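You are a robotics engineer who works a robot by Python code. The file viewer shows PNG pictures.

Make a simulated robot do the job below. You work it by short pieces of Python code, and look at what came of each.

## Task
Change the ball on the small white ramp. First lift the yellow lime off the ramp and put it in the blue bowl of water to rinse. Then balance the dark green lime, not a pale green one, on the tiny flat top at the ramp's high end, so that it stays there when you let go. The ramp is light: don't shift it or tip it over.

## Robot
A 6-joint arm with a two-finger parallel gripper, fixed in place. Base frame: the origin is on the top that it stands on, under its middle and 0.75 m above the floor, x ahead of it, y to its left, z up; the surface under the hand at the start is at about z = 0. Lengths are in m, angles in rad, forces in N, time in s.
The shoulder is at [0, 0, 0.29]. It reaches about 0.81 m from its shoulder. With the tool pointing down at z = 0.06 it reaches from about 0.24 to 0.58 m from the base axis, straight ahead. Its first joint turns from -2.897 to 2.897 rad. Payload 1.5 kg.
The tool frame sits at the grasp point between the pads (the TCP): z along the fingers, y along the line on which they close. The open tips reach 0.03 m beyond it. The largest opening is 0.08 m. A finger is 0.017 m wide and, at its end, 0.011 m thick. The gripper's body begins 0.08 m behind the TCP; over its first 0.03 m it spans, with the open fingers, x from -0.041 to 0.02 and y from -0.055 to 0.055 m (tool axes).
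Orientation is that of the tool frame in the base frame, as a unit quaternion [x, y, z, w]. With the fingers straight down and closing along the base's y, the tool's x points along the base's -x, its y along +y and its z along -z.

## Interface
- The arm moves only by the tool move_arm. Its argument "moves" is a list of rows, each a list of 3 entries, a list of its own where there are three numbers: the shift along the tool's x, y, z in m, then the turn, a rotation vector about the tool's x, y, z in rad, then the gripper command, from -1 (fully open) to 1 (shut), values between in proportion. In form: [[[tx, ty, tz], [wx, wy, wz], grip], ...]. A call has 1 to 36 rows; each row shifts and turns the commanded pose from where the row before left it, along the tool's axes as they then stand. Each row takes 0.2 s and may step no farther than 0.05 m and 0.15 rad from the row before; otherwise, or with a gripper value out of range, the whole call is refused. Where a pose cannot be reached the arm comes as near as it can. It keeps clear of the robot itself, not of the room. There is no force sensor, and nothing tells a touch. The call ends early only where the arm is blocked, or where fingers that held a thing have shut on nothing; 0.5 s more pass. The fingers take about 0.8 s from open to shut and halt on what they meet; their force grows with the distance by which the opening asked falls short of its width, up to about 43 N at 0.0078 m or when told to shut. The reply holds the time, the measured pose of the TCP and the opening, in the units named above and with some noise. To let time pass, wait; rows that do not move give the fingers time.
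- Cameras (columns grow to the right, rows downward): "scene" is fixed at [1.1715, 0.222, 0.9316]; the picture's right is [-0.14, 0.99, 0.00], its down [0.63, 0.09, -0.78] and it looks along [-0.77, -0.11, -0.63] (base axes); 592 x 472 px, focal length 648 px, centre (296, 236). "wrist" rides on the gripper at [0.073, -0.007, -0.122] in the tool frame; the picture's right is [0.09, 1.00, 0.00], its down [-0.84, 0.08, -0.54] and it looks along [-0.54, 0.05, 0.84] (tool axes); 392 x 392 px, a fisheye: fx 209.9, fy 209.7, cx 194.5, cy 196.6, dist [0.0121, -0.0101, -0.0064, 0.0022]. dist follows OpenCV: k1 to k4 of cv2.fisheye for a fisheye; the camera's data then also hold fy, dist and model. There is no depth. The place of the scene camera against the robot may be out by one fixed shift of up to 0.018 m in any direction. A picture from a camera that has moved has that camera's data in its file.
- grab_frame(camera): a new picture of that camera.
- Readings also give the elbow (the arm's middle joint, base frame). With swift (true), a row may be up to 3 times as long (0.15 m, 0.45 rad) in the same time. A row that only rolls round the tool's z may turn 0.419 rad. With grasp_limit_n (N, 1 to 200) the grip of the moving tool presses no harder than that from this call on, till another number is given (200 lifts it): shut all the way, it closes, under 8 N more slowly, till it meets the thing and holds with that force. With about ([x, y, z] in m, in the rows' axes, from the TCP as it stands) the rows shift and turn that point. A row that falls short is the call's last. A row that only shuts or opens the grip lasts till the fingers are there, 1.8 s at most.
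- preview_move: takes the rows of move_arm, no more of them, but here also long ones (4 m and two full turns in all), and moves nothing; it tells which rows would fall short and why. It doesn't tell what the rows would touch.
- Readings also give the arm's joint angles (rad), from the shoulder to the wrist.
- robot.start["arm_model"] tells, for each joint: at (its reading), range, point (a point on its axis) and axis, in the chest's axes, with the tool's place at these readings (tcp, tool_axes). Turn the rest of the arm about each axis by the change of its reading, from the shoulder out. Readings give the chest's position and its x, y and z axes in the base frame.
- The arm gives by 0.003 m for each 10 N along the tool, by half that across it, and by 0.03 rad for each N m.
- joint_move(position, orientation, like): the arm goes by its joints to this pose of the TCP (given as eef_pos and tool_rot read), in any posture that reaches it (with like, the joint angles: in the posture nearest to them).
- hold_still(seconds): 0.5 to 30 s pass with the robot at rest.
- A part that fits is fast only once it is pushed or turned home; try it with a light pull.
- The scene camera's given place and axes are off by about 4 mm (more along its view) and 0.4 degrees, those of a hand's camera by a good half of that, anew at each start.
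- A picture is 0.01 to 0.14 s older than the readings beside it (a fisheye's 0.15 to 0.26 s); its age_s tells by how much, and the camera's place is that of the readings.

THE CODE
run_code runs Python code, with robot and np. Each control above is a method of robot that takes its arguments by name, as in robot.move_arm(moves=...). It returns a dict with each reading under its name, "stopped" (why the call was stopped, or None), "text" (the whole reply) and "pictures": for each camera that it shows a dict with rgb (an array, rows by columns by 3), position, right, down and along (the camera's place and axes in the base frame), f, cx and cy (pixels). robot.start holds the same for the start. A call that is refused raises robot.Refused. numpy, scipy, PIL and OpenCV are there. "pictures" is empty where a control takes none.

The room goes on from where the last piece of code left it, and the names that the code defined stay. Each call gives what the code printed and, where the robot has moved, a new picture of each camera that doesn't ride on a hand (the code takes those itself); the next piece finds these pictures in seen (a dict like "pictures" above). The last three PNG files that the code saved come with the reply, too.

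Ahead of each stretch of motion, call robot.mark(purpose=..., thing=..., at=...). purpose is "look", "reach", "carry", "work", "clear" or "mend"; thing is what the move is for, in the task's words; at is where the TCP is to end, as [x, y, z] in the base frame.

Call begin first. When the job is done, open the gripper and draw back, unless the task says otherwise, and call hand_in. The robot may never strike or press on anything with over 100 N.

Request:
begin()

```text
The code runs in /workdir/runs/start0.
clock: 0.0
eef_pos: [0.3875, 0.1895, 0.2684]
tool_rot: [0.0, 1.0, 0.001, -0.001]
finger_gap: 0.0799
joint angles: [-0.452, 0.445, 0.0, 1.431, -0.435, 1.503, 0.014]
elbow: [0.1413, 0.0658, 0.5488]
chest position: [0.0, 0.0006, 0.289]
chest axes: [[1.0, -0.0002, 0.0], [0.0002, 1.0, 0.0], [0.0, 0.0, 1.0]]
at 0 s; pictures: scene
```

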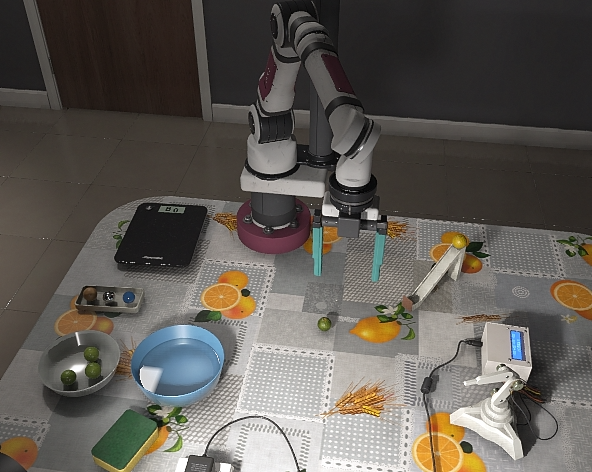

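```python
from PIL import Image
import cv2
print(robot.start.keys())
for k,v in robot.start.items():
    if k!='pictures': print(k,v)
s=robot.grab_frame(camera='scene')
print(s.keys())
p=s['pictures']['scene']
print({k:v for k,v in p.items() if k!='rgb'})
w=robot.grab_frame(camera='wrist')['pictures']['wrist']
print({k:v for k,v in w.items() if k!='rgb'})
Image.fromarray(p['rgb']).resize((1776,1416),Image.LANCZOS).save('s0.png')
Image.fromarray(w['rgb']).resize((1176,1176),Image.LANCZOS).save('w0.png')
```

```text
dict_keys(['stopped', 'text', 'clock', 'eef_pos', 'tool_rot', 'finger_gap', 'joint angles', 'elbow', 'chest position', 'chest axes', 'pictures', 'arm_model'])
stopped None
text clock: 0.0
eef_pos: [0.3875, 0.1895, 0.2684]
tool_rot: [0.0, 1.0, 0.001, -0.001]
finger_gap: 0.0799
joint angles: [-0.452, 0.445, 0.0, 1.431, -0.435, 1.503, 0.014]
elbow: [0.1413, 0.0658, 0.5488]
chest position: [0.0, 0.0006, 0.289]
chest axes: [[1.0, -0.0002, 0.0], [0.0002, 1.0, 0.0], [0.0, 0.0, 1.0]]
clock 0.0
eef_pos [0.3875, 0.1895, 0.2684]
tool_rot [0.0, 1.0, 0.001, -0.001]
finger_gap 0.0799
joint angles [-0.452, 0.445, 0.0, 1.431, -0.435, 1.503, 0.014]
elbow [0.1413, 0.0658, 0.5488]
chest position [0.0, 0.0006, 0.289]
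chest axes [[1.0, -0.0002, 0.0], [0.0002, 1.0, 0.0], [0.0, 0.0, 1.0]]
arm_model {'at': [-0.45169, 0.44454, 0.0, 1.43065, -0.43494, 1.5036, 0.01484], 'range': [[-2.86234, 2.86234], [-1.46608, 2.05949], [0.0, 0.0], [0.03491, 2.56563], [-2.86234, 2.86234], [-2.86234, 2.86234], [-3.00197, 3.00197]], 'point': [[0.0, 0.0, -0.1], [0.0, 0.0, 0.0], [0.0348, 0.0169, 0.0813], [0.1404, 0.0681, 0.258], [0.2254, 0.1094, 0.2597], [0.3889, 0.1887, 0.2027], [0.3889, 0.1888, 0.1327]], 'axis': [[0.0, 0.0, -1.0], [-0.4365, 0.8997, 0.0], [0.0, 0.0, 0.0], [-0.4365, 0.8997, 0.0], [0.8584, 0.4164, -0.2996], [-0.0118, 0.8671, -0.498], [-0.0001, 0.0025, -1.0]], 'slides': [False, False, False, False, False, False, False], 'tcp': [0.3888, 0.1892, -0.0223], 'tool_axes': [[-1.0, 0.0012, 0.0001], [0.0012, 1.0, 0.0025], [-0.0001, 0.0025, -1.0]]}
dict_keys(['stopped', 'text', 'taken', 'pictures'])
{'position': array([1.1715, 0.222 , 0.9316]), 'right': array([-0.1445,  0.9895,  0.    ]), 'down': array([ 0.6252,  0.0913, -0.7751]), 'along': array([-0.767 , -0.112 , -0.6318]), 'f': 648.4, 'cx': 296.0, 'cy': 236.0, 'age_s': 0.072}
{'position': array([0.3149, 0.1805, 0.3885]), 'right': array([-0.0913,  0.9958,  0.0039]), 'down': array([0.8367, 0.0746, 0.5426]), 'along': array([ 0.5401,  0.0529, -0.84  ]), 'f': 209.9, 'cx': 194.5, 'cy': 196.6, 'fy': 209.7, 'dist': array([ 0.0121, -0.0101, -0.0064,  0.0022]), 'model': 'fisheye', 'age_s': 0.198}
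at 0 s; pictures: s0.png, w0.png
```

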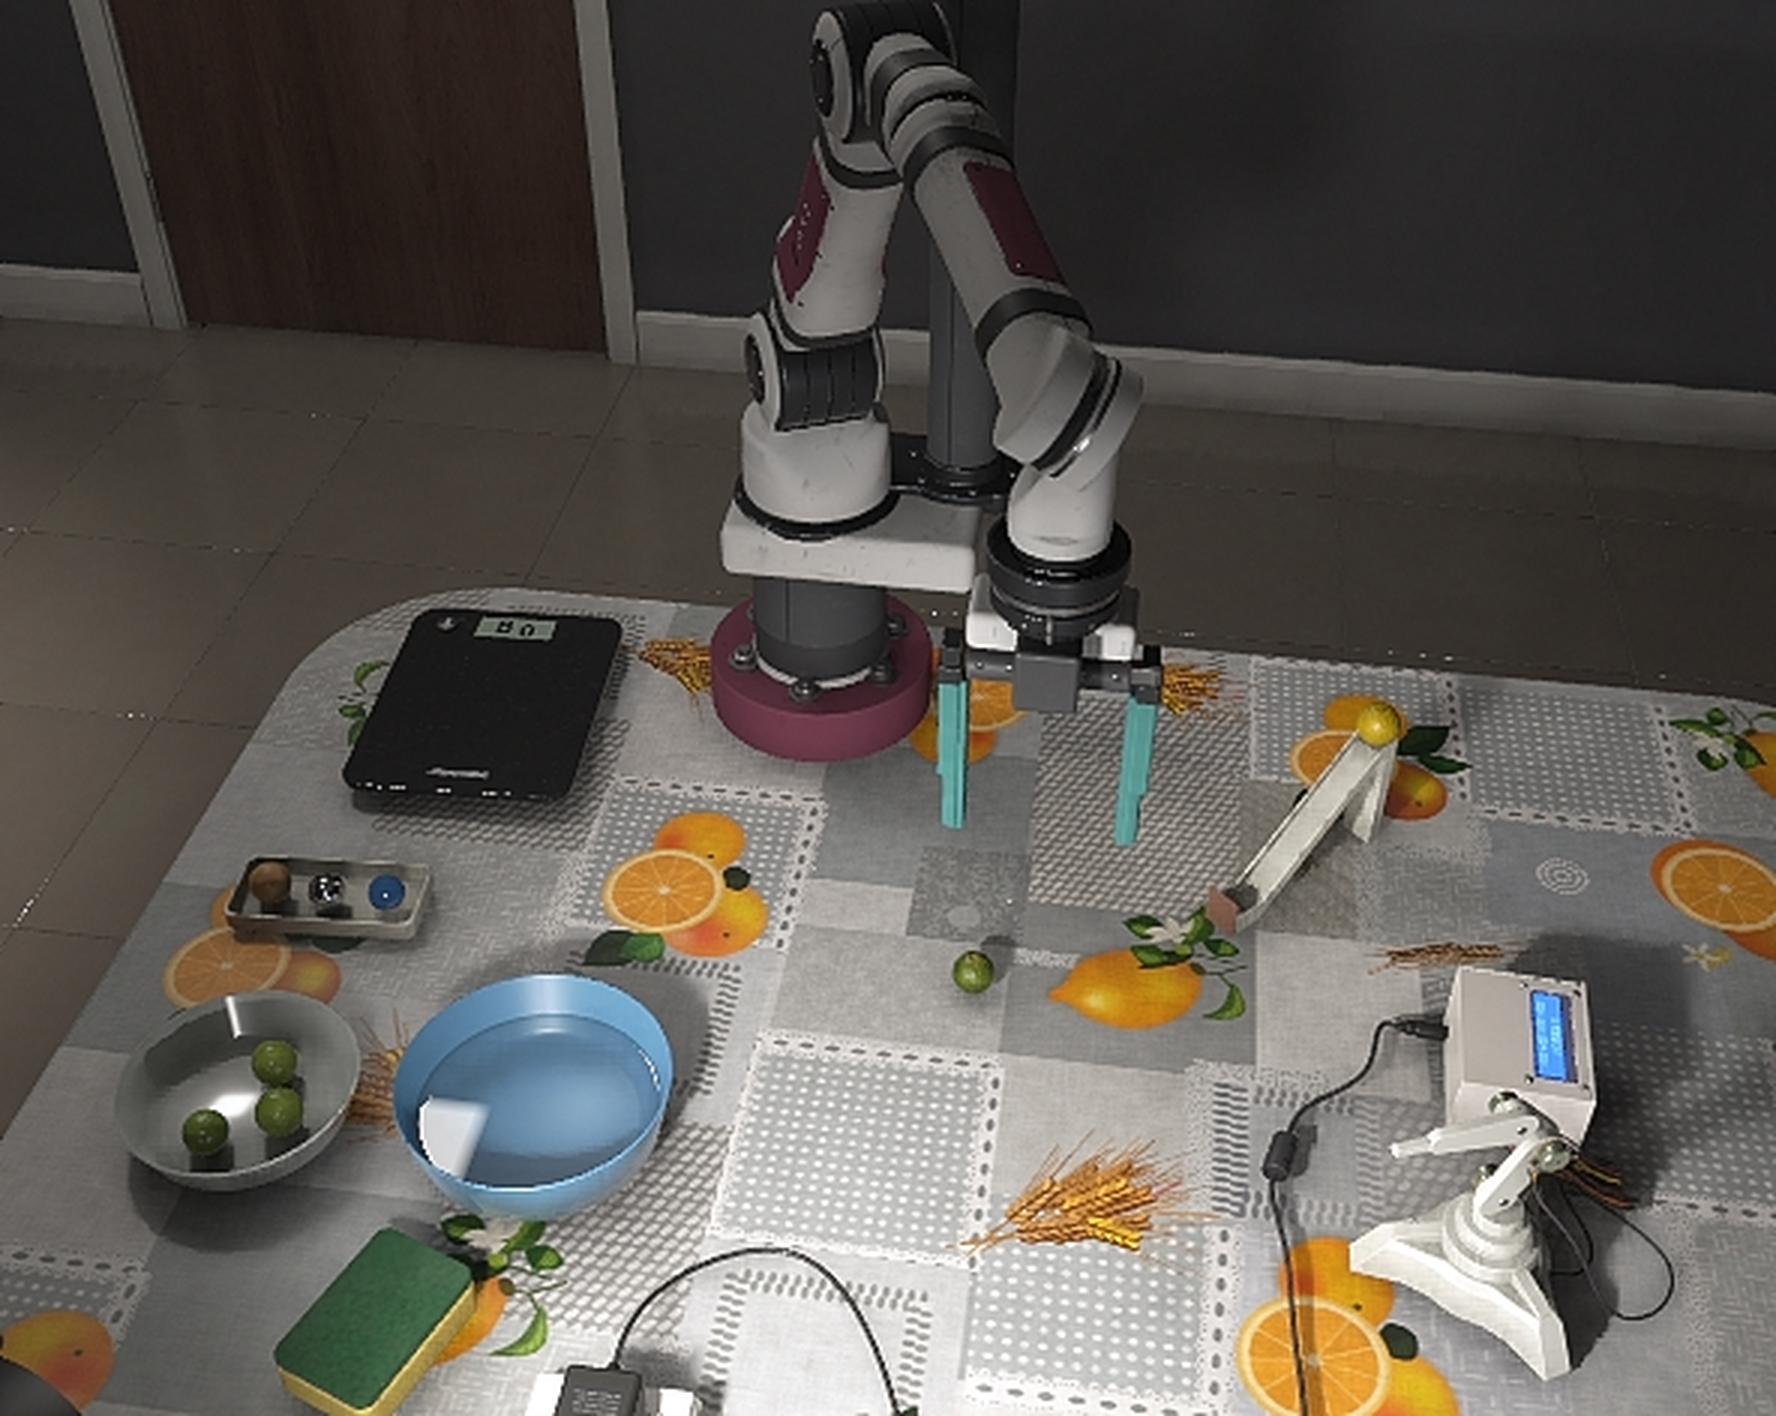

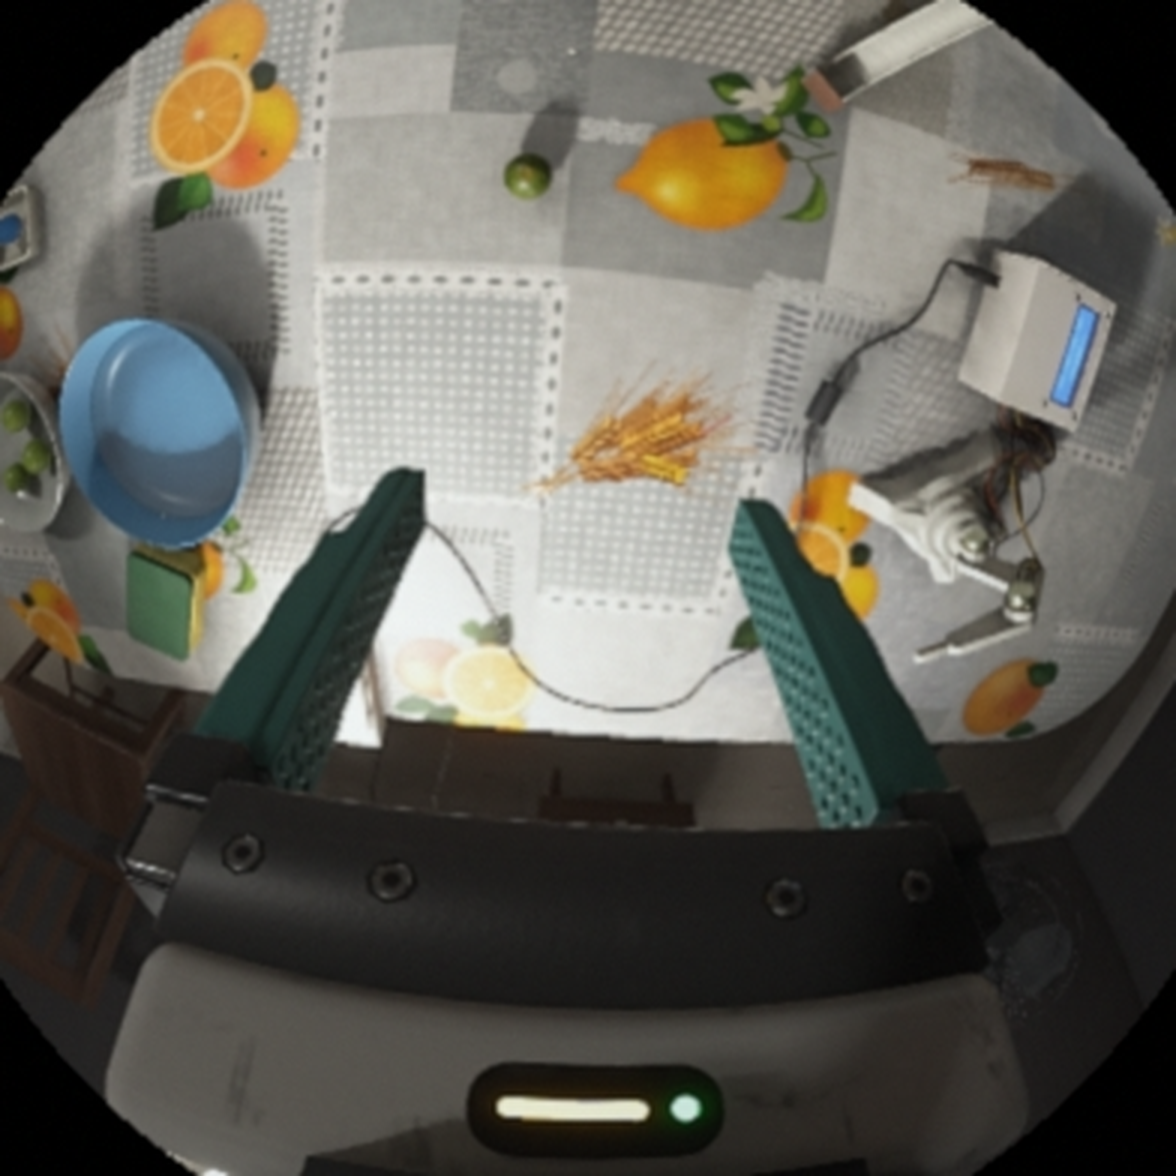

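```python
def grab(cam,n=8):
    ps=[robot.grab_frame(camera=cam)['pictures'][cam] for _ in range(n)]
    d=dict(ps[-1]); d['rgb']=np.mean([q['rgb'].astype(float) for q in ps],0)
    d['position']=np.mean([q['position'] for q in ps],0)
    for k in ['right','down','along']:
        v=np.mean([q[k] for q in ps],0); d[k]=v/np.linalg.norm(v)
    d['pos_sd']=np.std([q['position'] for q in ps],0)
    return d
def crop(p,x0,y0,x1,y1,z,name=None,gamma=1.0):
    a=np.clip(p['rgb'],0,255)
    a=(255*(a/255)**gamma).astype(np.uint8)
    im=Image.fromarray(a).crop((x0,y0,x1,y1)).resize(((x1-x0)*z,(y1-y0)*z),Image.BICUBIC)
    if name: im.save(name)
    return im
S0=grab('scene'); W0=grab('wrist')
print(W0['pos_sd'])
crop(S0,390,220,490,320,12,'a.png')
a=crop(S0,50,335,120,395,10); b=crop(S0,290,295,360,355,10)
c=crop(W0,0,120,35,180,10); d=crop(W0,140,30,210,90,10)
im=Image.new('RGB',(1400,1200)); im.paste(a,(0,0)); im.paste(b,(700,0)); im.paste(c,(0,600)); im.paste(d,(700,600)); im.save('b.png')
```

```text
[0. 0. 0.]
at 0 s; pictures: a.png, b.png
```

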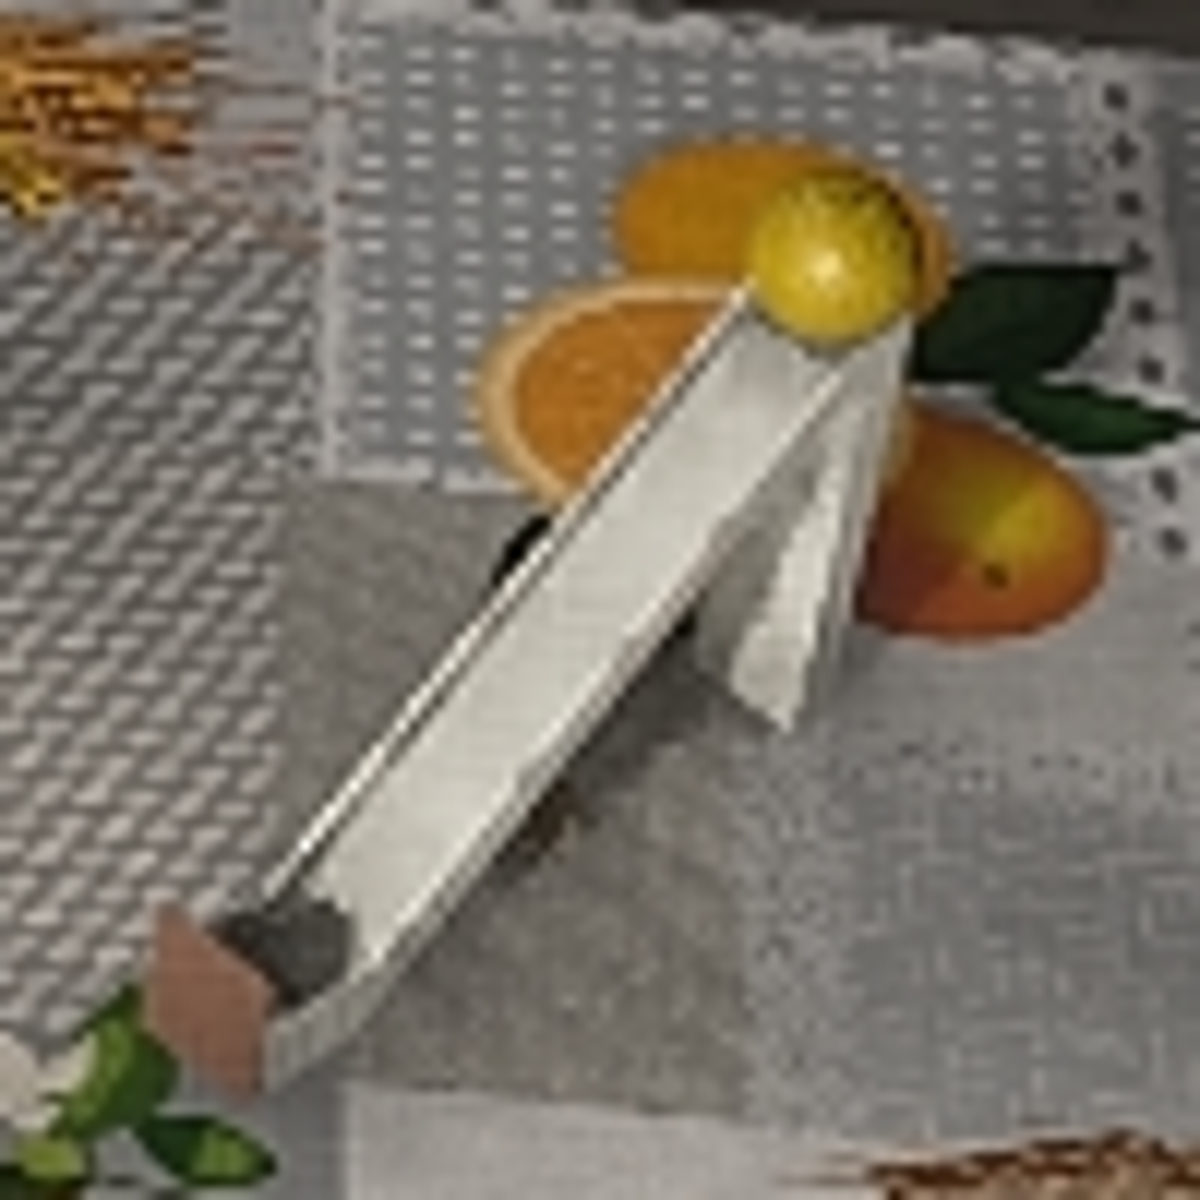

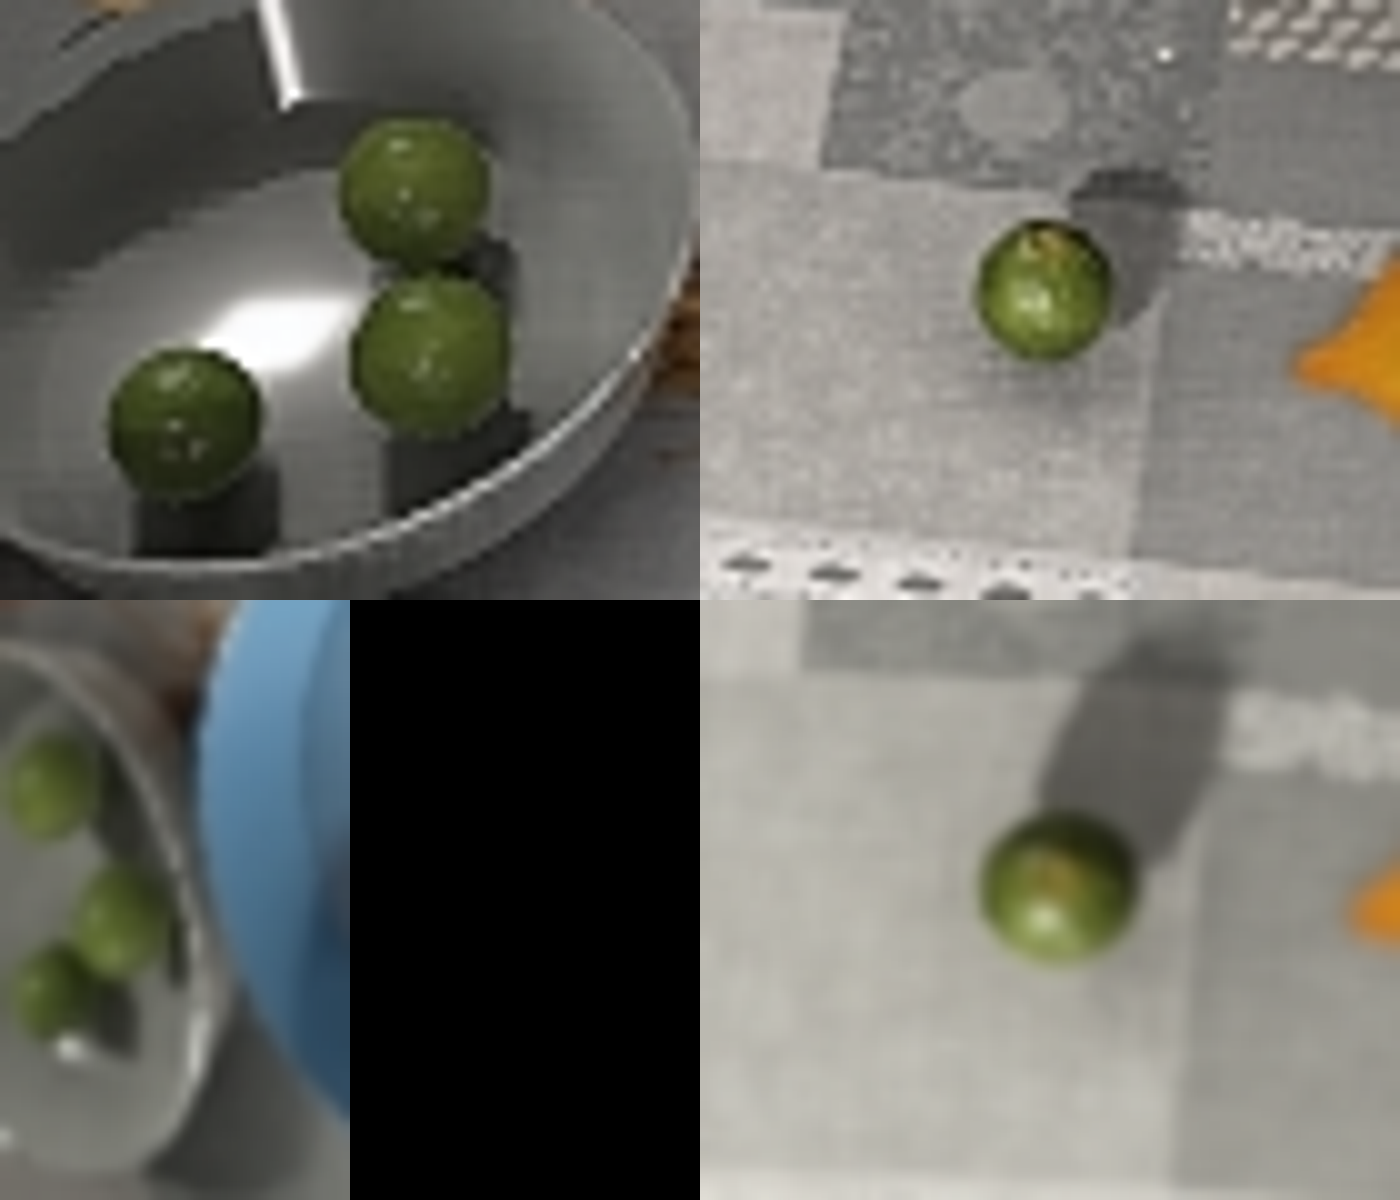

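```python
from scipy.spatial.transform import Rotation as Rot
from scipy.optimize import least_squares
def Rc(p):
    R=np.array([p['right'],p['down'],p['along']]).T
    u,_,vt=np.linalg.svd(R); return u@vt
def ray(p,u,v):
    if p.get('model')=='fisheye':
        x=(u-p['cx'])/p['f']; y=(v-p['cy'])/p['fy']; td=np.hypot(x,y); k=p['dist']; t=td
        for _ in range(20): t=td/(1+k[0]*t**2+k[1]*t**4+k[2]*t**6+k[3]*t**8)
        d=np.array([np.sin(t)*x/td,np.sin(t)*y/td,np.cos(t)])
    else:
        d=np.array([(u-p['cx'])/p['f'],(v-p['cy'])/p['f'],1.]); d/=np.linalg.norm(d)
    return Rc(p)@d
def proj(p,X):
    X=np.asarray(X,float); c=(X-p['position'])@Rc(p)
    if p.get('model')=='fisheye':
        r=np.hypot(c[...,0],c[...,1]); t=np.arctan2(r,c[...,2]); k=p['dist']
        td=t*(1+k[0]*t**2+k[1]*t**4+k[2]*t**6+k[3]*t**8)
        return np.stack([p['cx']+p['f']*td*c[...,0]/r,p['cy']+p['fy']*td*c[...,1]/r],-1)
    return np.stack([p['cx']+p['f']*c[...,0]/c[...,2],p['cy']+p['f']*c[...,1]/c[...,2]],-1)
def onz(p,u,v,z=0):
    d=ray(p,u,v); return p['position']+d*(z-p['position'][2])/d[2]
def tri(obs):
    A=np.zeros((3,3)); b=np.zeros(3)
    for p,u,v in obs:
        d=ray(p,u,v); M=np.eye(3)-np.outer(d,d); A+=M; b+=M@p['position']
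    X=np.linalg.solve(A,b)
    return X,[np.round(proj(p,X)-[u,v],2) for p,u,v in obs]
def ortho(p,x0,x1,y0,y1,res=0.001,z=0):
    xs=np.arange(x0,x1,res); ys=np.arange(y0,y1,res)
    X,Y=np.meshgrid(xs,ys,indexing='ij'); P=np.stack([X,Y,np.full_like(X,z)],-1)
    uv=proj(p,P).astype(np.float32)
    return cv2.remap(p['rgb'].astype(np.float32),uv[...,0],uv[...,1],cv2.INTER_CUBIC)
a=ortho(S0,0.1,0.8,-0.3,0.6); b=ortho(W0,0.1,0.8,-0.3,0.6)
Image.fromarray(np.clip(np.hstack([a,b]),0,255).astype(np.uint8)).save('a.png')
np.set_printoptions(precision=4,suppress=True,linewidth=200)
for n,(u,v) in dict(p1=(91,353.5),p2=(92.5,370),d=(68,377),lone=(324,323.5)).items():
    yy,xx=np.mgrid[:472,:592]; m=np.hypot(xx-u,yy-v)<5.5
    c=S0['rgb'][m]; print(n,np.median(c,0),np.median(c[:,0]/c[:,1]),np.median(c[:,2]/c[:,1]),np.percentile(c[:,2]/c[:,1],10))
print(tri([(S0,324,323.5),(W0,175.4,58.2)]))
print(onz(S0,324,323.5,0.013),onz(W0,175.4,58.2,0.013))
print(proj(S0,[[0.3875,0.1895-0.0455,0.2384],[0.3875,0.1895+0.0455,0.2384]]))
crop(S0,300,200,400,300,10,'b.png')
```

```text
p1 [72.9375 80.9375 36.625 ] 0.9042493663803035 0.46135929288103206 0.41539883421729773
p2 [73.6875 83.375  36.    ] 0.8859514276180943 0.4429824646339456 0.3982634327995153
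d [48.125 54.25  26.25 ] 0.8836772983114447 0.5065963060686016 0.4117411850236278
lone [105.     110.9375  48.1875] 0.9213269992332682 0.43837590415913197 0.36042490842490843
(array([ 0.283 ,  0.1466, -0.0181]), [array([-0.99, -0.18]), array([1.1 , 0.08])])
[0.3122 0.151  0.013 ] [0.2854 0.1473 0.013 ]
[[318.3366 260.7755]
 [374.8127 266.2094]]
at 0 s; pictures: a.png, b.png
```

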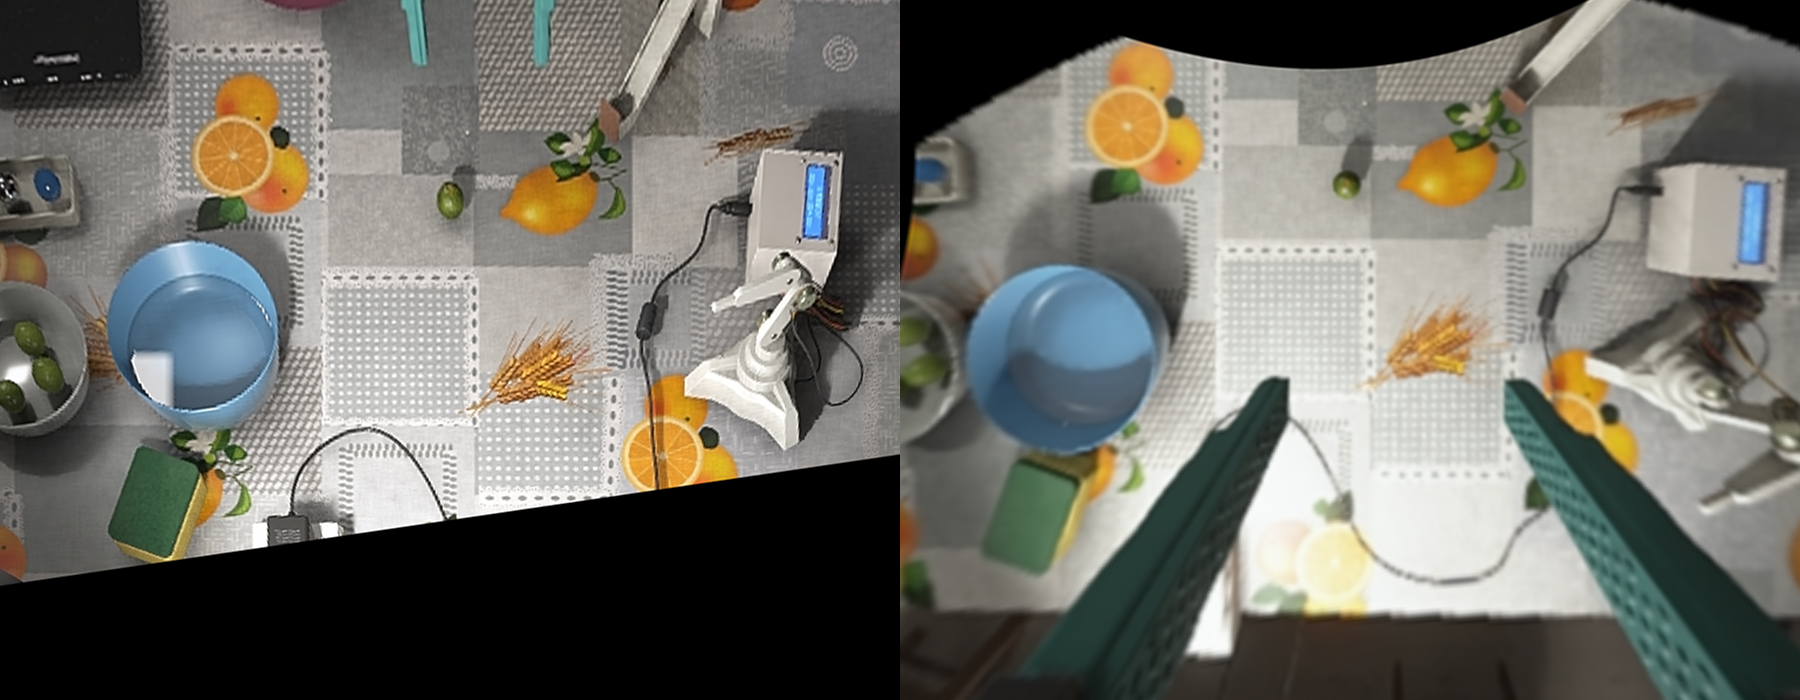

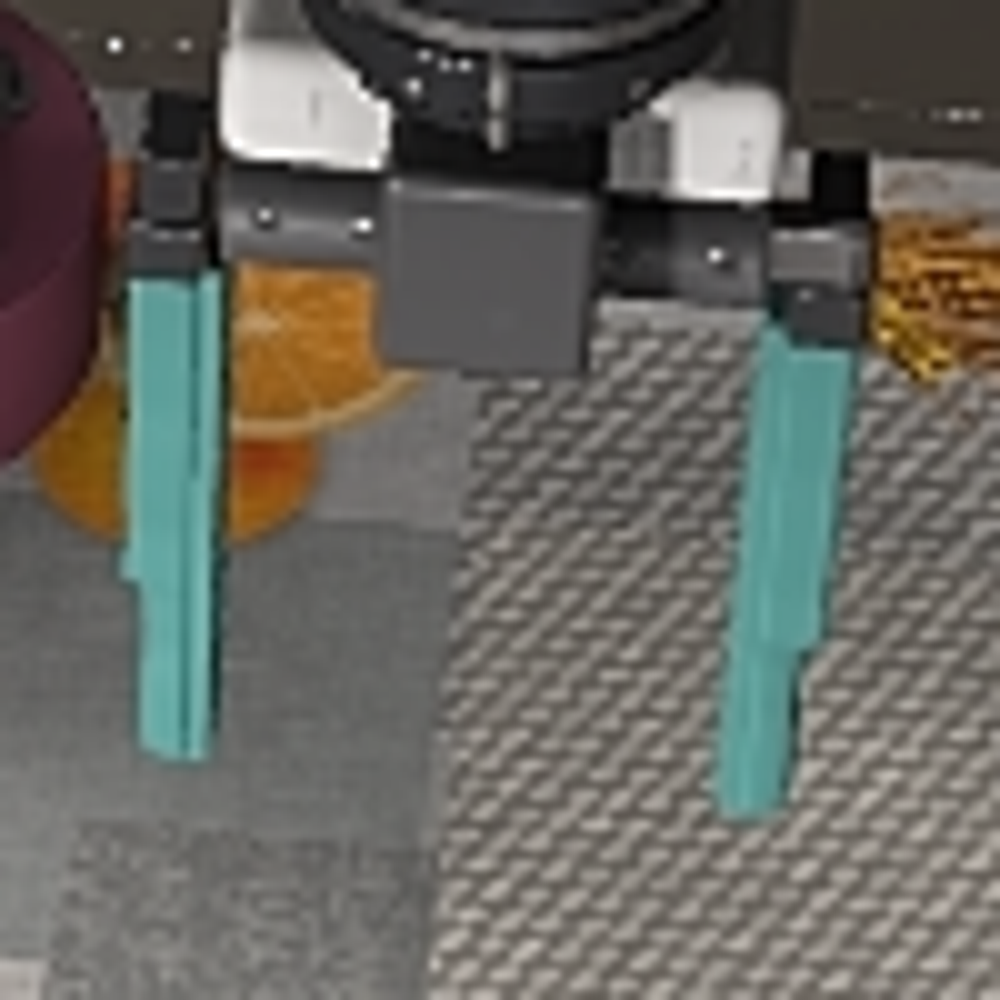

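```python
def prep(a,s=1.5):
    g=np.log(np.clip(a,5,255)).astype(np.float32)
    return cv2.GaussianBlur(g,(0,0),s)-cv2.GaussianBlur(g,(0,0),12)
def match(pa,pb,pts,half=0.025,search=0.035,res=0.001,z=0,s=1.5,thr=0.7):
    out=[]
    for x,y in pts:
        m=0.02
        A=prep(ortho(pa,x-half-m,x+half+m+res/2,y-half-m,y+half+m+res/2,res,z),s)
        B=prep(ortho(pb,x-half-search-m,x+half+search+m+res/2,y-half-search-m,y+half+search+m+res/2,res,z),s)
        k=int(round(m/res)); A=A[k:-k,k:-k]; B=B[k:-k,k:-k]
        r=cv2.matchTemplate(B,A,cv2.TM_CCOEFF_NORMED); i,j=np.unravel_index(r.argmax(),r.shape)
        if r.max()<thr or i in(0,r.shape[0]-1) or j in (0,r.shape[1]-1): continue
        di=(r[i-1,j]-r[i+1,j])/(2*(r[i-1,j]-2*r[i,j]+r[i+1,j])); dj=(r[i,j-1]-r[i,j+1])/(2*(r[i,j-1]-2*r[i,j]+r[i,j+1]))
        dx=(i+di)*res-search; dy=(j+dj)*res-search
        out.append((x,y,dx,dy,r.max(),proj(pa,[x,y,z]),proj(pb,[x+dx,y+dy,z])))
    return out
pts=[(0.225,-0.073),(0.207,-0.027),(0.283,-0.085),(0.16,-0.06),(0.26,-0.02),(0.245,0.10),(0.285,0.205),(0.22,0.272),(0.275,0.31),(0.35,0.02),(0.352,0.172),(0.45,0.235),(0.48,0.175),(0.47,0.26),(0.335,0.30),(0.21,0.45),(0.205,0.025),(0.2,0.18),(0.3,0.26),(0.42,0.305)]
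M0=match(W0,S0,pts)
for m in M0: print(np.round(m[:5],4))
```

```text
[ 0.225  -0.073   0.0295  0.0062  0.9413]
[ 0.207  -0.027   0.0297  0.0057  0.9581]
[ 0.283  -0.085   0.0283  0.0064  0.9411]
[ 0.26   -0.02    0.0287  0.0059  0.978 ]
[0.245  0.1    0.029  0.0036 0.961 ]
[0.285  0.205  0.0283 0.0022 0.995 ]
[0.22   0.272  0.0294 0.0007 0.9549]
[ 0.275   0.31    0.0287 -0.0001  0.9812]
[0.35   0.02   0.0273 0.006  0.9375]
[0.352  0.172  0.027  0.0035 0.9432]
[0.45   0.235  0.0254 0.0032 0.8494]
[0.48   0.175  0.0251 0.0039 0.9238]
[0.47   0.26   0.0253 0.0029 0.9039]
[0.335  0.3    0.0272 0.0009 0.9345]
[ 0.21    0.45    0.03   -0.0038  0.9298]
[0.205  0.025  0.0299 0.0051 0.8952]
[0.3    0.26   0.0282 0.0013 0.995 ]
[0.42   0.305  0.0257 0.0013 0.8787]
at 0 s; pictures: none, as the robot has not moved
```

```python
def pose(r): return np.array(r['eef_pos'],float),Rot.from_quat(r['tool_rot']).as_matrix()
P0,R0=pose(robot.start)
def adj(p,dt,dr):
    q=dict(p); R=Rot.from_rotvec(dr).as_matrix()@Rc(p)
    q['position']=p['position']+dt; q['right'],q['down'],q['along']=R.T; return q
def adjw(p,c):  # correction in the camera's own frame
    R=Rc(p); return adj(p,R@c[:3],R@c[3:])
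camT=R0.T@(W0['position']-P0); camR=R0.T@Rc(W0); print(camT,camR.T)
im=np.array(crop(W0,100,130,290,220,8))
for sy in(-1,1):
    for x in(-0.0085,0.0085):
        for y in(0.04,0.051):
            for z in (0.03,0.0):
                u=proj(W0,P0+R0@[x,sy*y,z]); cv2.circle(im,(int((u[0]+.5-100)*8),int((u[1]+.5-130)*8)),3,(255,0,0),-1)
Image.fromarray(im).save('a.png')
def res(x):
    S=adj(S0,x[:3],x[3:6]); W=adjw(W0,x[6:12]); r=[]
    for m in M0: r+=list((proj(S,onz(W,*m[5],x[12]))-m[6])/0.3)
    r+=list((proj(S,P0+R0@[-0.006,-0.0455,0.03])-[317.0,275.4])/1.0)
    r+=list((proj(S,P0+R0@[-0.006,0.0455,0.03])-[374.5,281.4])/1.0)
    r+=list(x[:3]/0.011)+list(x[3:6]/0.005)+list(x[6:9]/0.002)+list(x[9:12]/0.003)+[x[12]/0.002]
    return np.array(r)
o=least_squares(res,np.zeros(13)); print(o.x,o.cost,res(o.x)[-17:])
S=adj(S0,o.x[:3],o.x[3:6]); W=adjw(W0,o.x[6:12]); sc=o.x[:6].copy()
print('lone',tri([(S,324,323.5),(W,175.4,58.2)]))
print('p1',tri([(S,91,353.5),(W,4.7,138.3)]))
print('p2',tri([(S,92.5,370),(W,11.8,151.5)]))
print('d',tri([(S,68,377),(W,4.9,158.7)]))
print('ramp foot corner',onz(S,390+790/12-.5,220+730/12-.5),onz(S,390+850/12-.5,220+660/12-.5),onz(S,390+700/12-.5,220+665/12-.5))
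print('ramp low',onz(S,390+255/12-.5,220+1100/12-.5),onz(S,390+140/12-.5,220+1010/12-.5))
for z in (0.08,0.09,0.1,0.11,0.12,0.13,0.14): print(onz(S,390+835/12-.5,220+257/12-.5,z), onz(S,390+912/12-.5,220+320/12-.5,z))
crop(S0,230,195,320,260,12,'b.png')
print(proj(S,[[0,0,0],[0,0,0.03]]))
```

```text
[ 0.0728 -0.0088 -0.12  ] [[ 0.0913  0.9958 -0.0018]
 [-0.8356  0.0757 -0.5441]
 [-0.5417  0.0512  0.839 ]]
[-0.012  -0.0088  0.0148  0.0059  0.0009 -0.0038  0.0026  0.0001  0.0007 -0.0023  0.0003 -0.0027  0.    ] 6.986525670090281 [ 0.8498  0.2233  0.0935 -0.1545 -1.091  -0.8029  1.3423  1.1806  0.1819 -0.7645  1.3035  0.054   0.3709 -0.7607  0.0875 -0.8843  0.0088]
lone (array([0.2868, 0.1498, 0.015 ]), [array([-0.05, -0.01]), array([0.06, 0.01])])
p1 (array([ 0.4281, -0.2679,  0.0185]), [array([0.03, 0.05]), array([-0.04, -0.  ])])
p2 (array([ 0.4643, -0.2506,  0.018 ]), [array([0.09, 0.11]), array([-0.09, -0.01])])
d (array([ 0.4841, -0.289 ,  0.0166]), [array([-0.12, -0.16]), array([0.12, 0.01])])
ramp foot corner [0.1071 0.4131 0.    ] [0.0868 0.4247 0.    ] [0.0921 0.3979 0.    ]
ramp low [0.2133 0.3192 0.    ] [0.1946 0.2996 0.    ]
[0.0718 0.4098 0.08  ] [0.0873 0.4221 0.08  ]
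[0.0844 0.4075 0.09  ] [0.0997 0.4197 0.09  ]
[0.0969 0.4053 0.1   ] [0.1121 0.4173 0.1   ]
[0.1095 0.403  0.11  ] [0.1244 0.4149 0.11  ]
[0.1221 0.4007 0.12  ] [0.1368 0.4125 0.12  ]
[0.1346 0.3985 0.13  ] [0.1492 0.4101 0.13  ]
[0.1472 0.3962 0.14  ] [0.1616 0.4077 0.14  ]
[[273.021  231.341 ]
 [272.8069 221.1749]]
at 0 s; pictures: a.png, b.png
```

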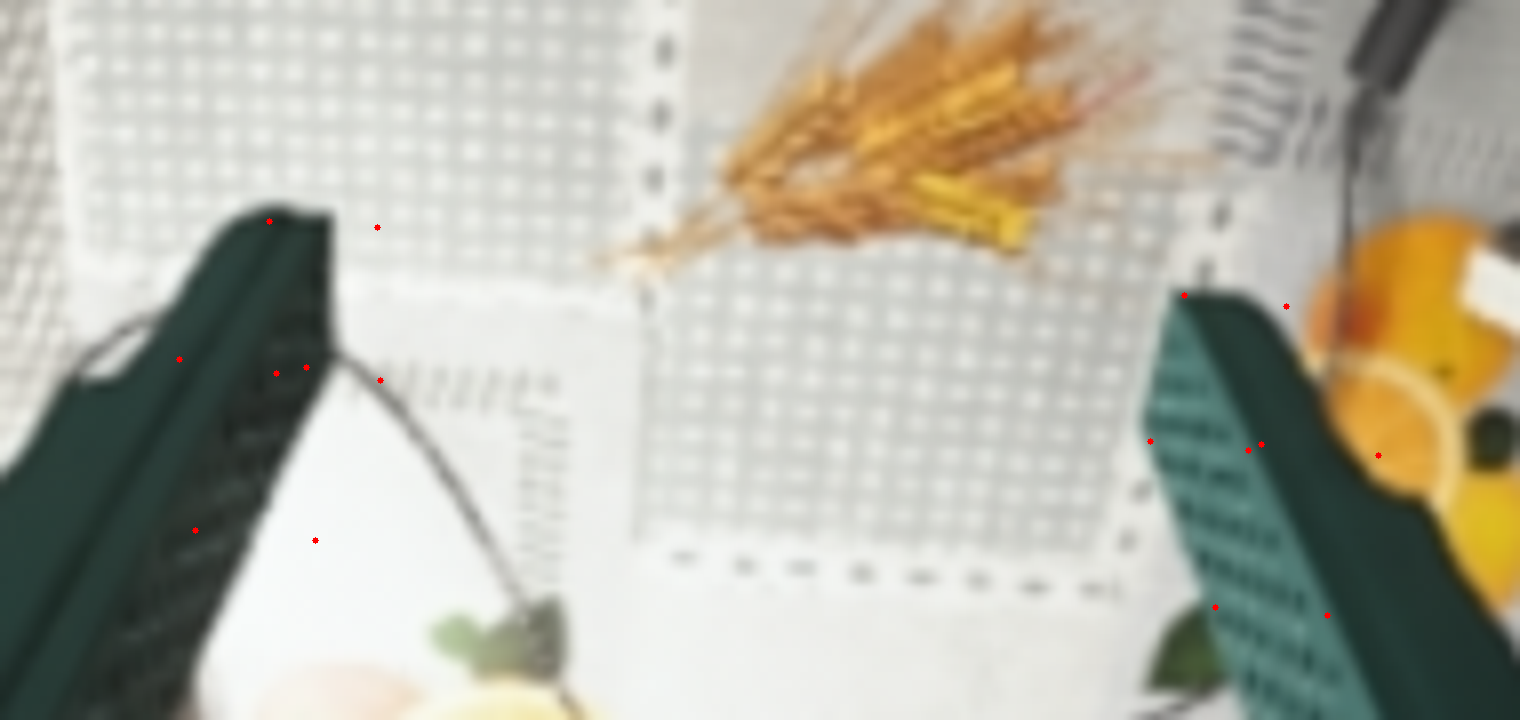

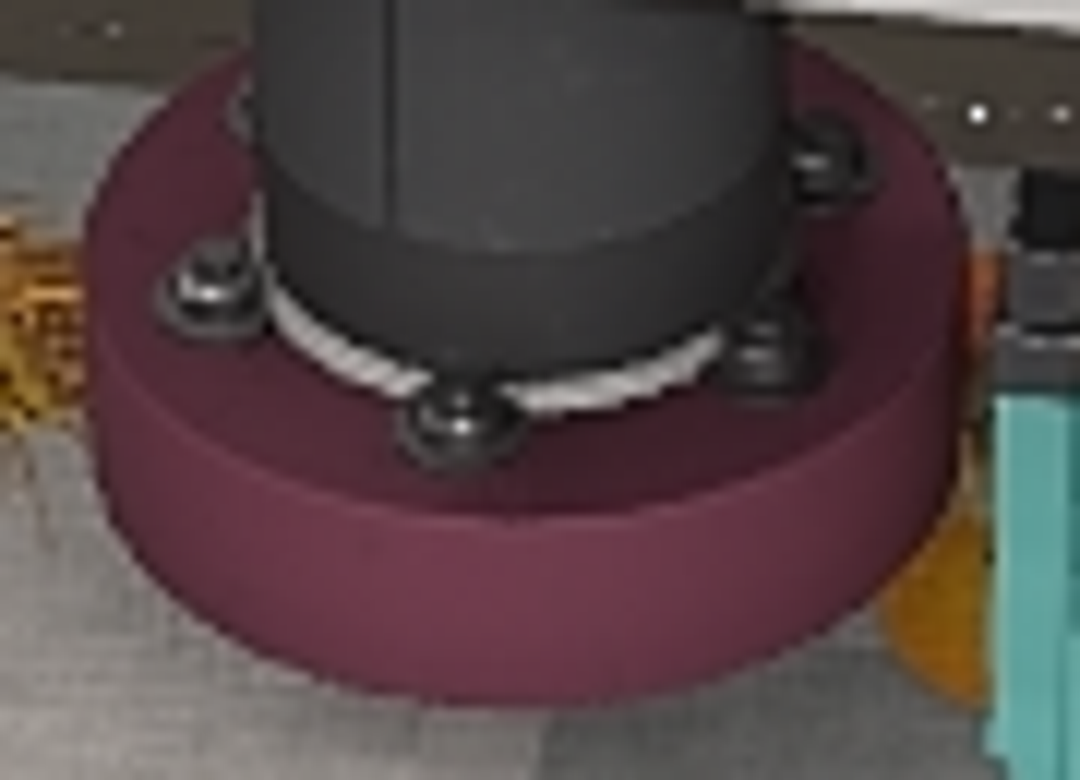

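```python
crop(S0,10,300,150,420,10,'a.png',gamma=0.6)
crop(S0,120,310,240,420,10,'b.png',gamma=0.9)
crop(W0,0,90,100,200,10,'c.png',gamma=0.7)
```

```text
at 0 s; pictures: a.png, b.png, c.png
```

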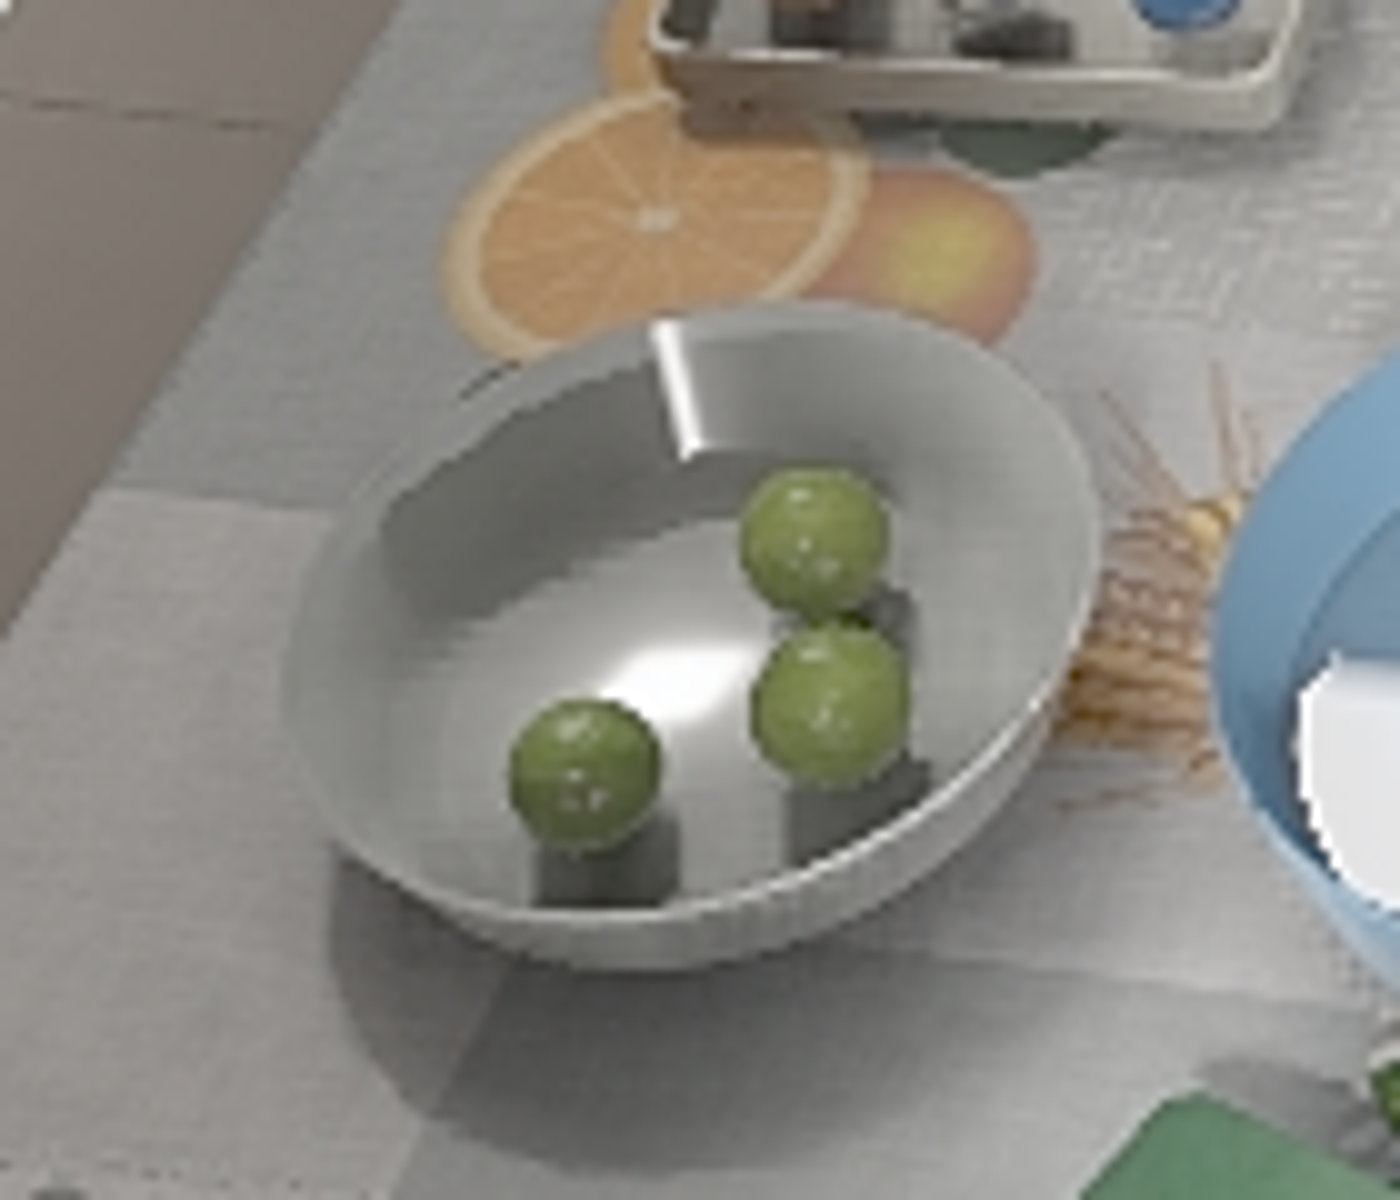

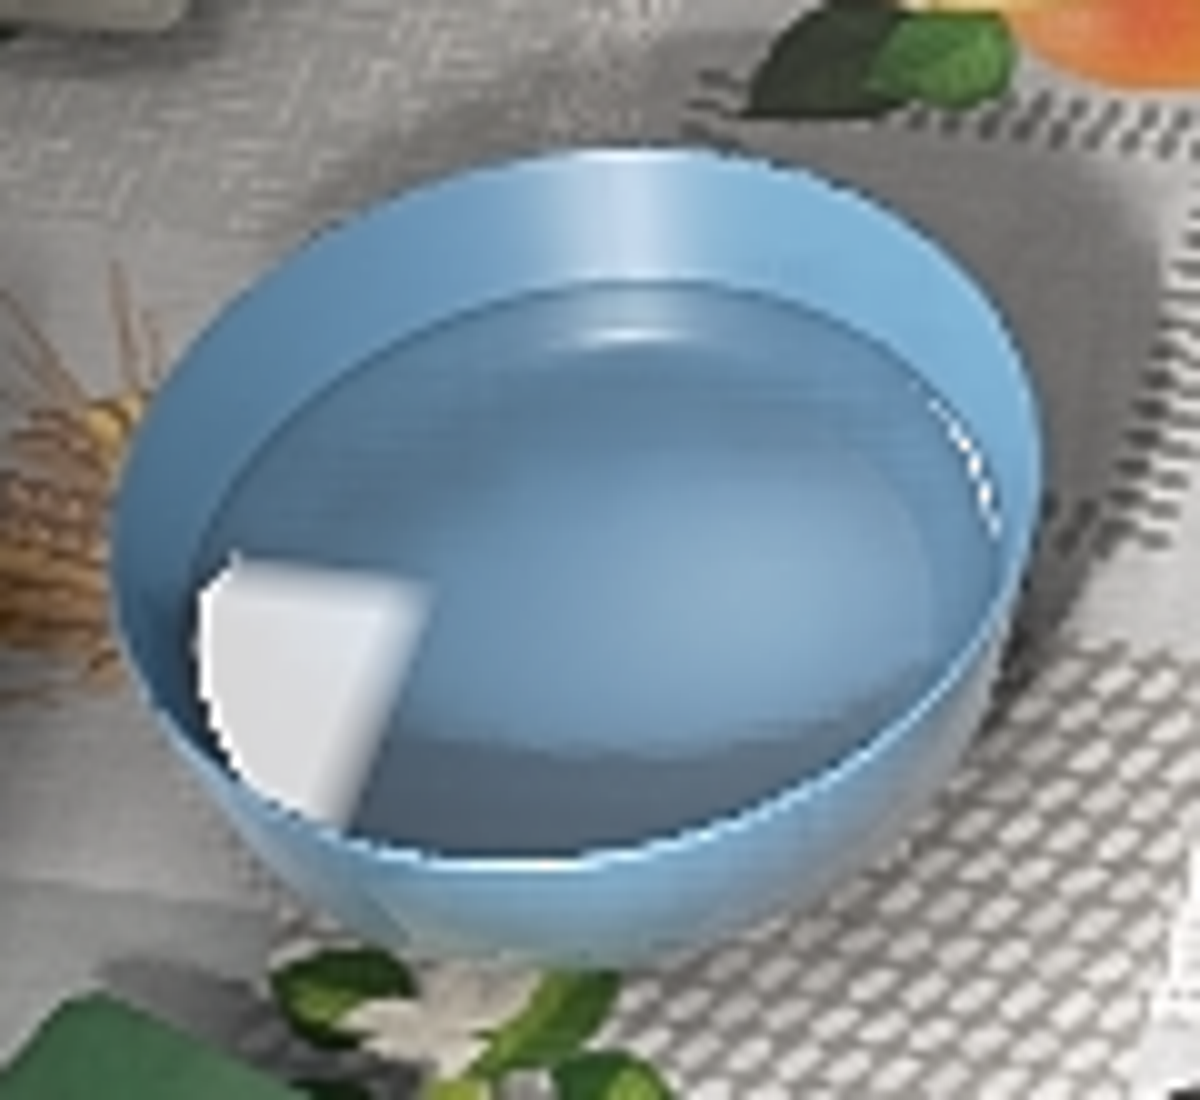

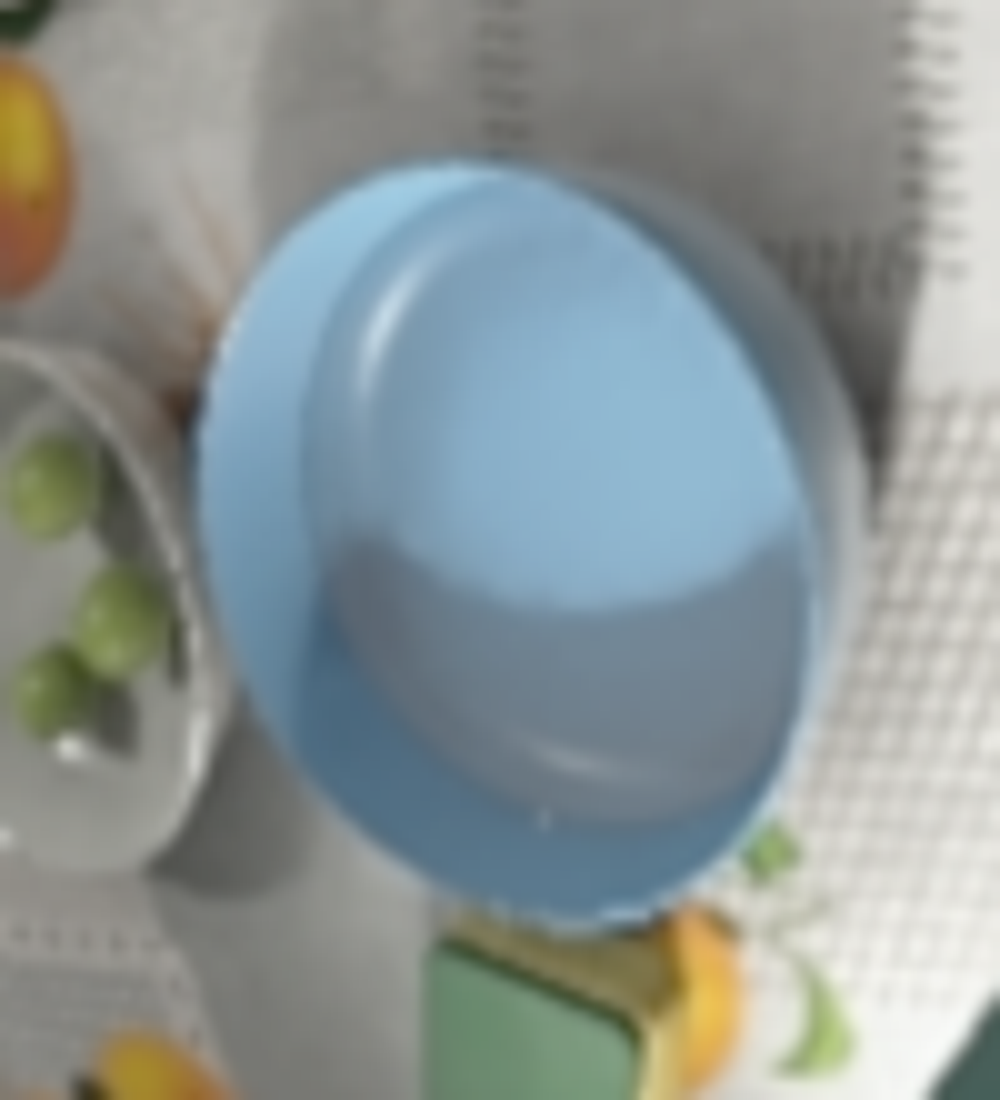

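```python
def uv(x0,y0,z,pts): return [(x0+a/z-.5,y0+b/z-.5) for a,b in pts]
def fitcirc(obs,x0):
    def r(x): return [np.linalg.norm(onz(p,u,v,x[2])[:2]-x[:2])-x[3] for p,L in obs for u,v in L]
    o=least_squares(r,x0); return o.x,np.std(o.fun)
print('rim',fitcirc([(S,uv(120,310,10,[(640,148),(1042,460),(110,560),(500,870),(850,775),(220,785),(300,245),(900,220)])),(W,uv(0,90,10,[(460,160),(197,450),(570,932),(820,600),(300,770),(720,345),(280,265)]))],[0.45,-0.1,0.07,0.08]))
print('water',fitcirc([(S,uv(120,310,10,[(640,280),(400,335),(240,485),(850,335),(975,470),(200,600)])),(W,uv(0,90,10,[(300,430),(350,280),(440,200),(640,825),(450,755),(350,640)]))],[0.45,-0.1,0.04,0.07]))
print('metal',fitcirc([(S,uv(10,300,10,[(800,298),(1100,530),(283,690),(570,920),(1000,750),(400,450),(800,875)])),(W,uv(0,90,10,[(10,345),(120,460),(190,620),(205,720),(100,870)]))],[0.45,-0.28,0.05,0.08]))
print('stop top corners',tri([(S,390+165/12-.5,220+903/12-.5),(W,813/3-.5,68/3-.5)]),tri([(S,390+277/12-.5,220+990/12-.5),(W,843/3-.5,98/3-.5)]))
def Rdown(yaw): return Rot.from_euler('z',yaw).as_matrix()@np.diag([-1.,1,-1])
from scipy.spatial.transform import Slerp
def rows_for(P,R,path):
    rows=[]
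    for p,r,g in path:
        rows.append([[float(v) for v in R.T@(p-P)],[float(v) for v in Rot.from_matrix(R.T@r).as_rotvec()],float(g)]); P,R=p,r
    return rows
Ry=Rdown(np.radians(-41))
pv=robot.preview_move(moves=rows_for(P0,R0,[(np.array([0.08,0.41,0.2]),Ry,-1),(np.array([0.08,0.41,0.11]),Ry,-1),(np.array([0.08,0.41,0.2]),Ry,-1),(np.array([0.45,-0.1,0.18]),Ry,-1),(np.array([0.45,-0.1,0.07]),Ry,-1),(np.array([0.45,-0.1,0.18]),Ry,-1),(np.array([0.484,-0.289,0.15]),Ry,-1),(np.array([0.484,-0.289,0.04]),Ry,-1)]))
print(pv['text'])
crop(W0,250,0,340,50,14,'a.png')
```

```text
rim (array([ 0.4426, -0.0956,  0.0511,  0.0818]), np.float64(0.0011711895679668326))
water (array([ 0.4402, -0.0964,  0.0243,  0.0712]), np.float64(0.0009428281714762598))
metal (array([ 0.4561, -0.2758,  0.035 ,  0.0713]), np.float64(0.0010960502267596908))
stop top corners (array([0.1959, 0.2998, 0.0261]), [array([-0.58,  0.23]), array([ 0.72, -0.05])]) (array([0.2089, 0.32  , 0.0217]), [array([-0.11,  0.05]), array([ 0.13, -0.01])])
every row is in reach
at 0 s; pictures: scene, a.png
```

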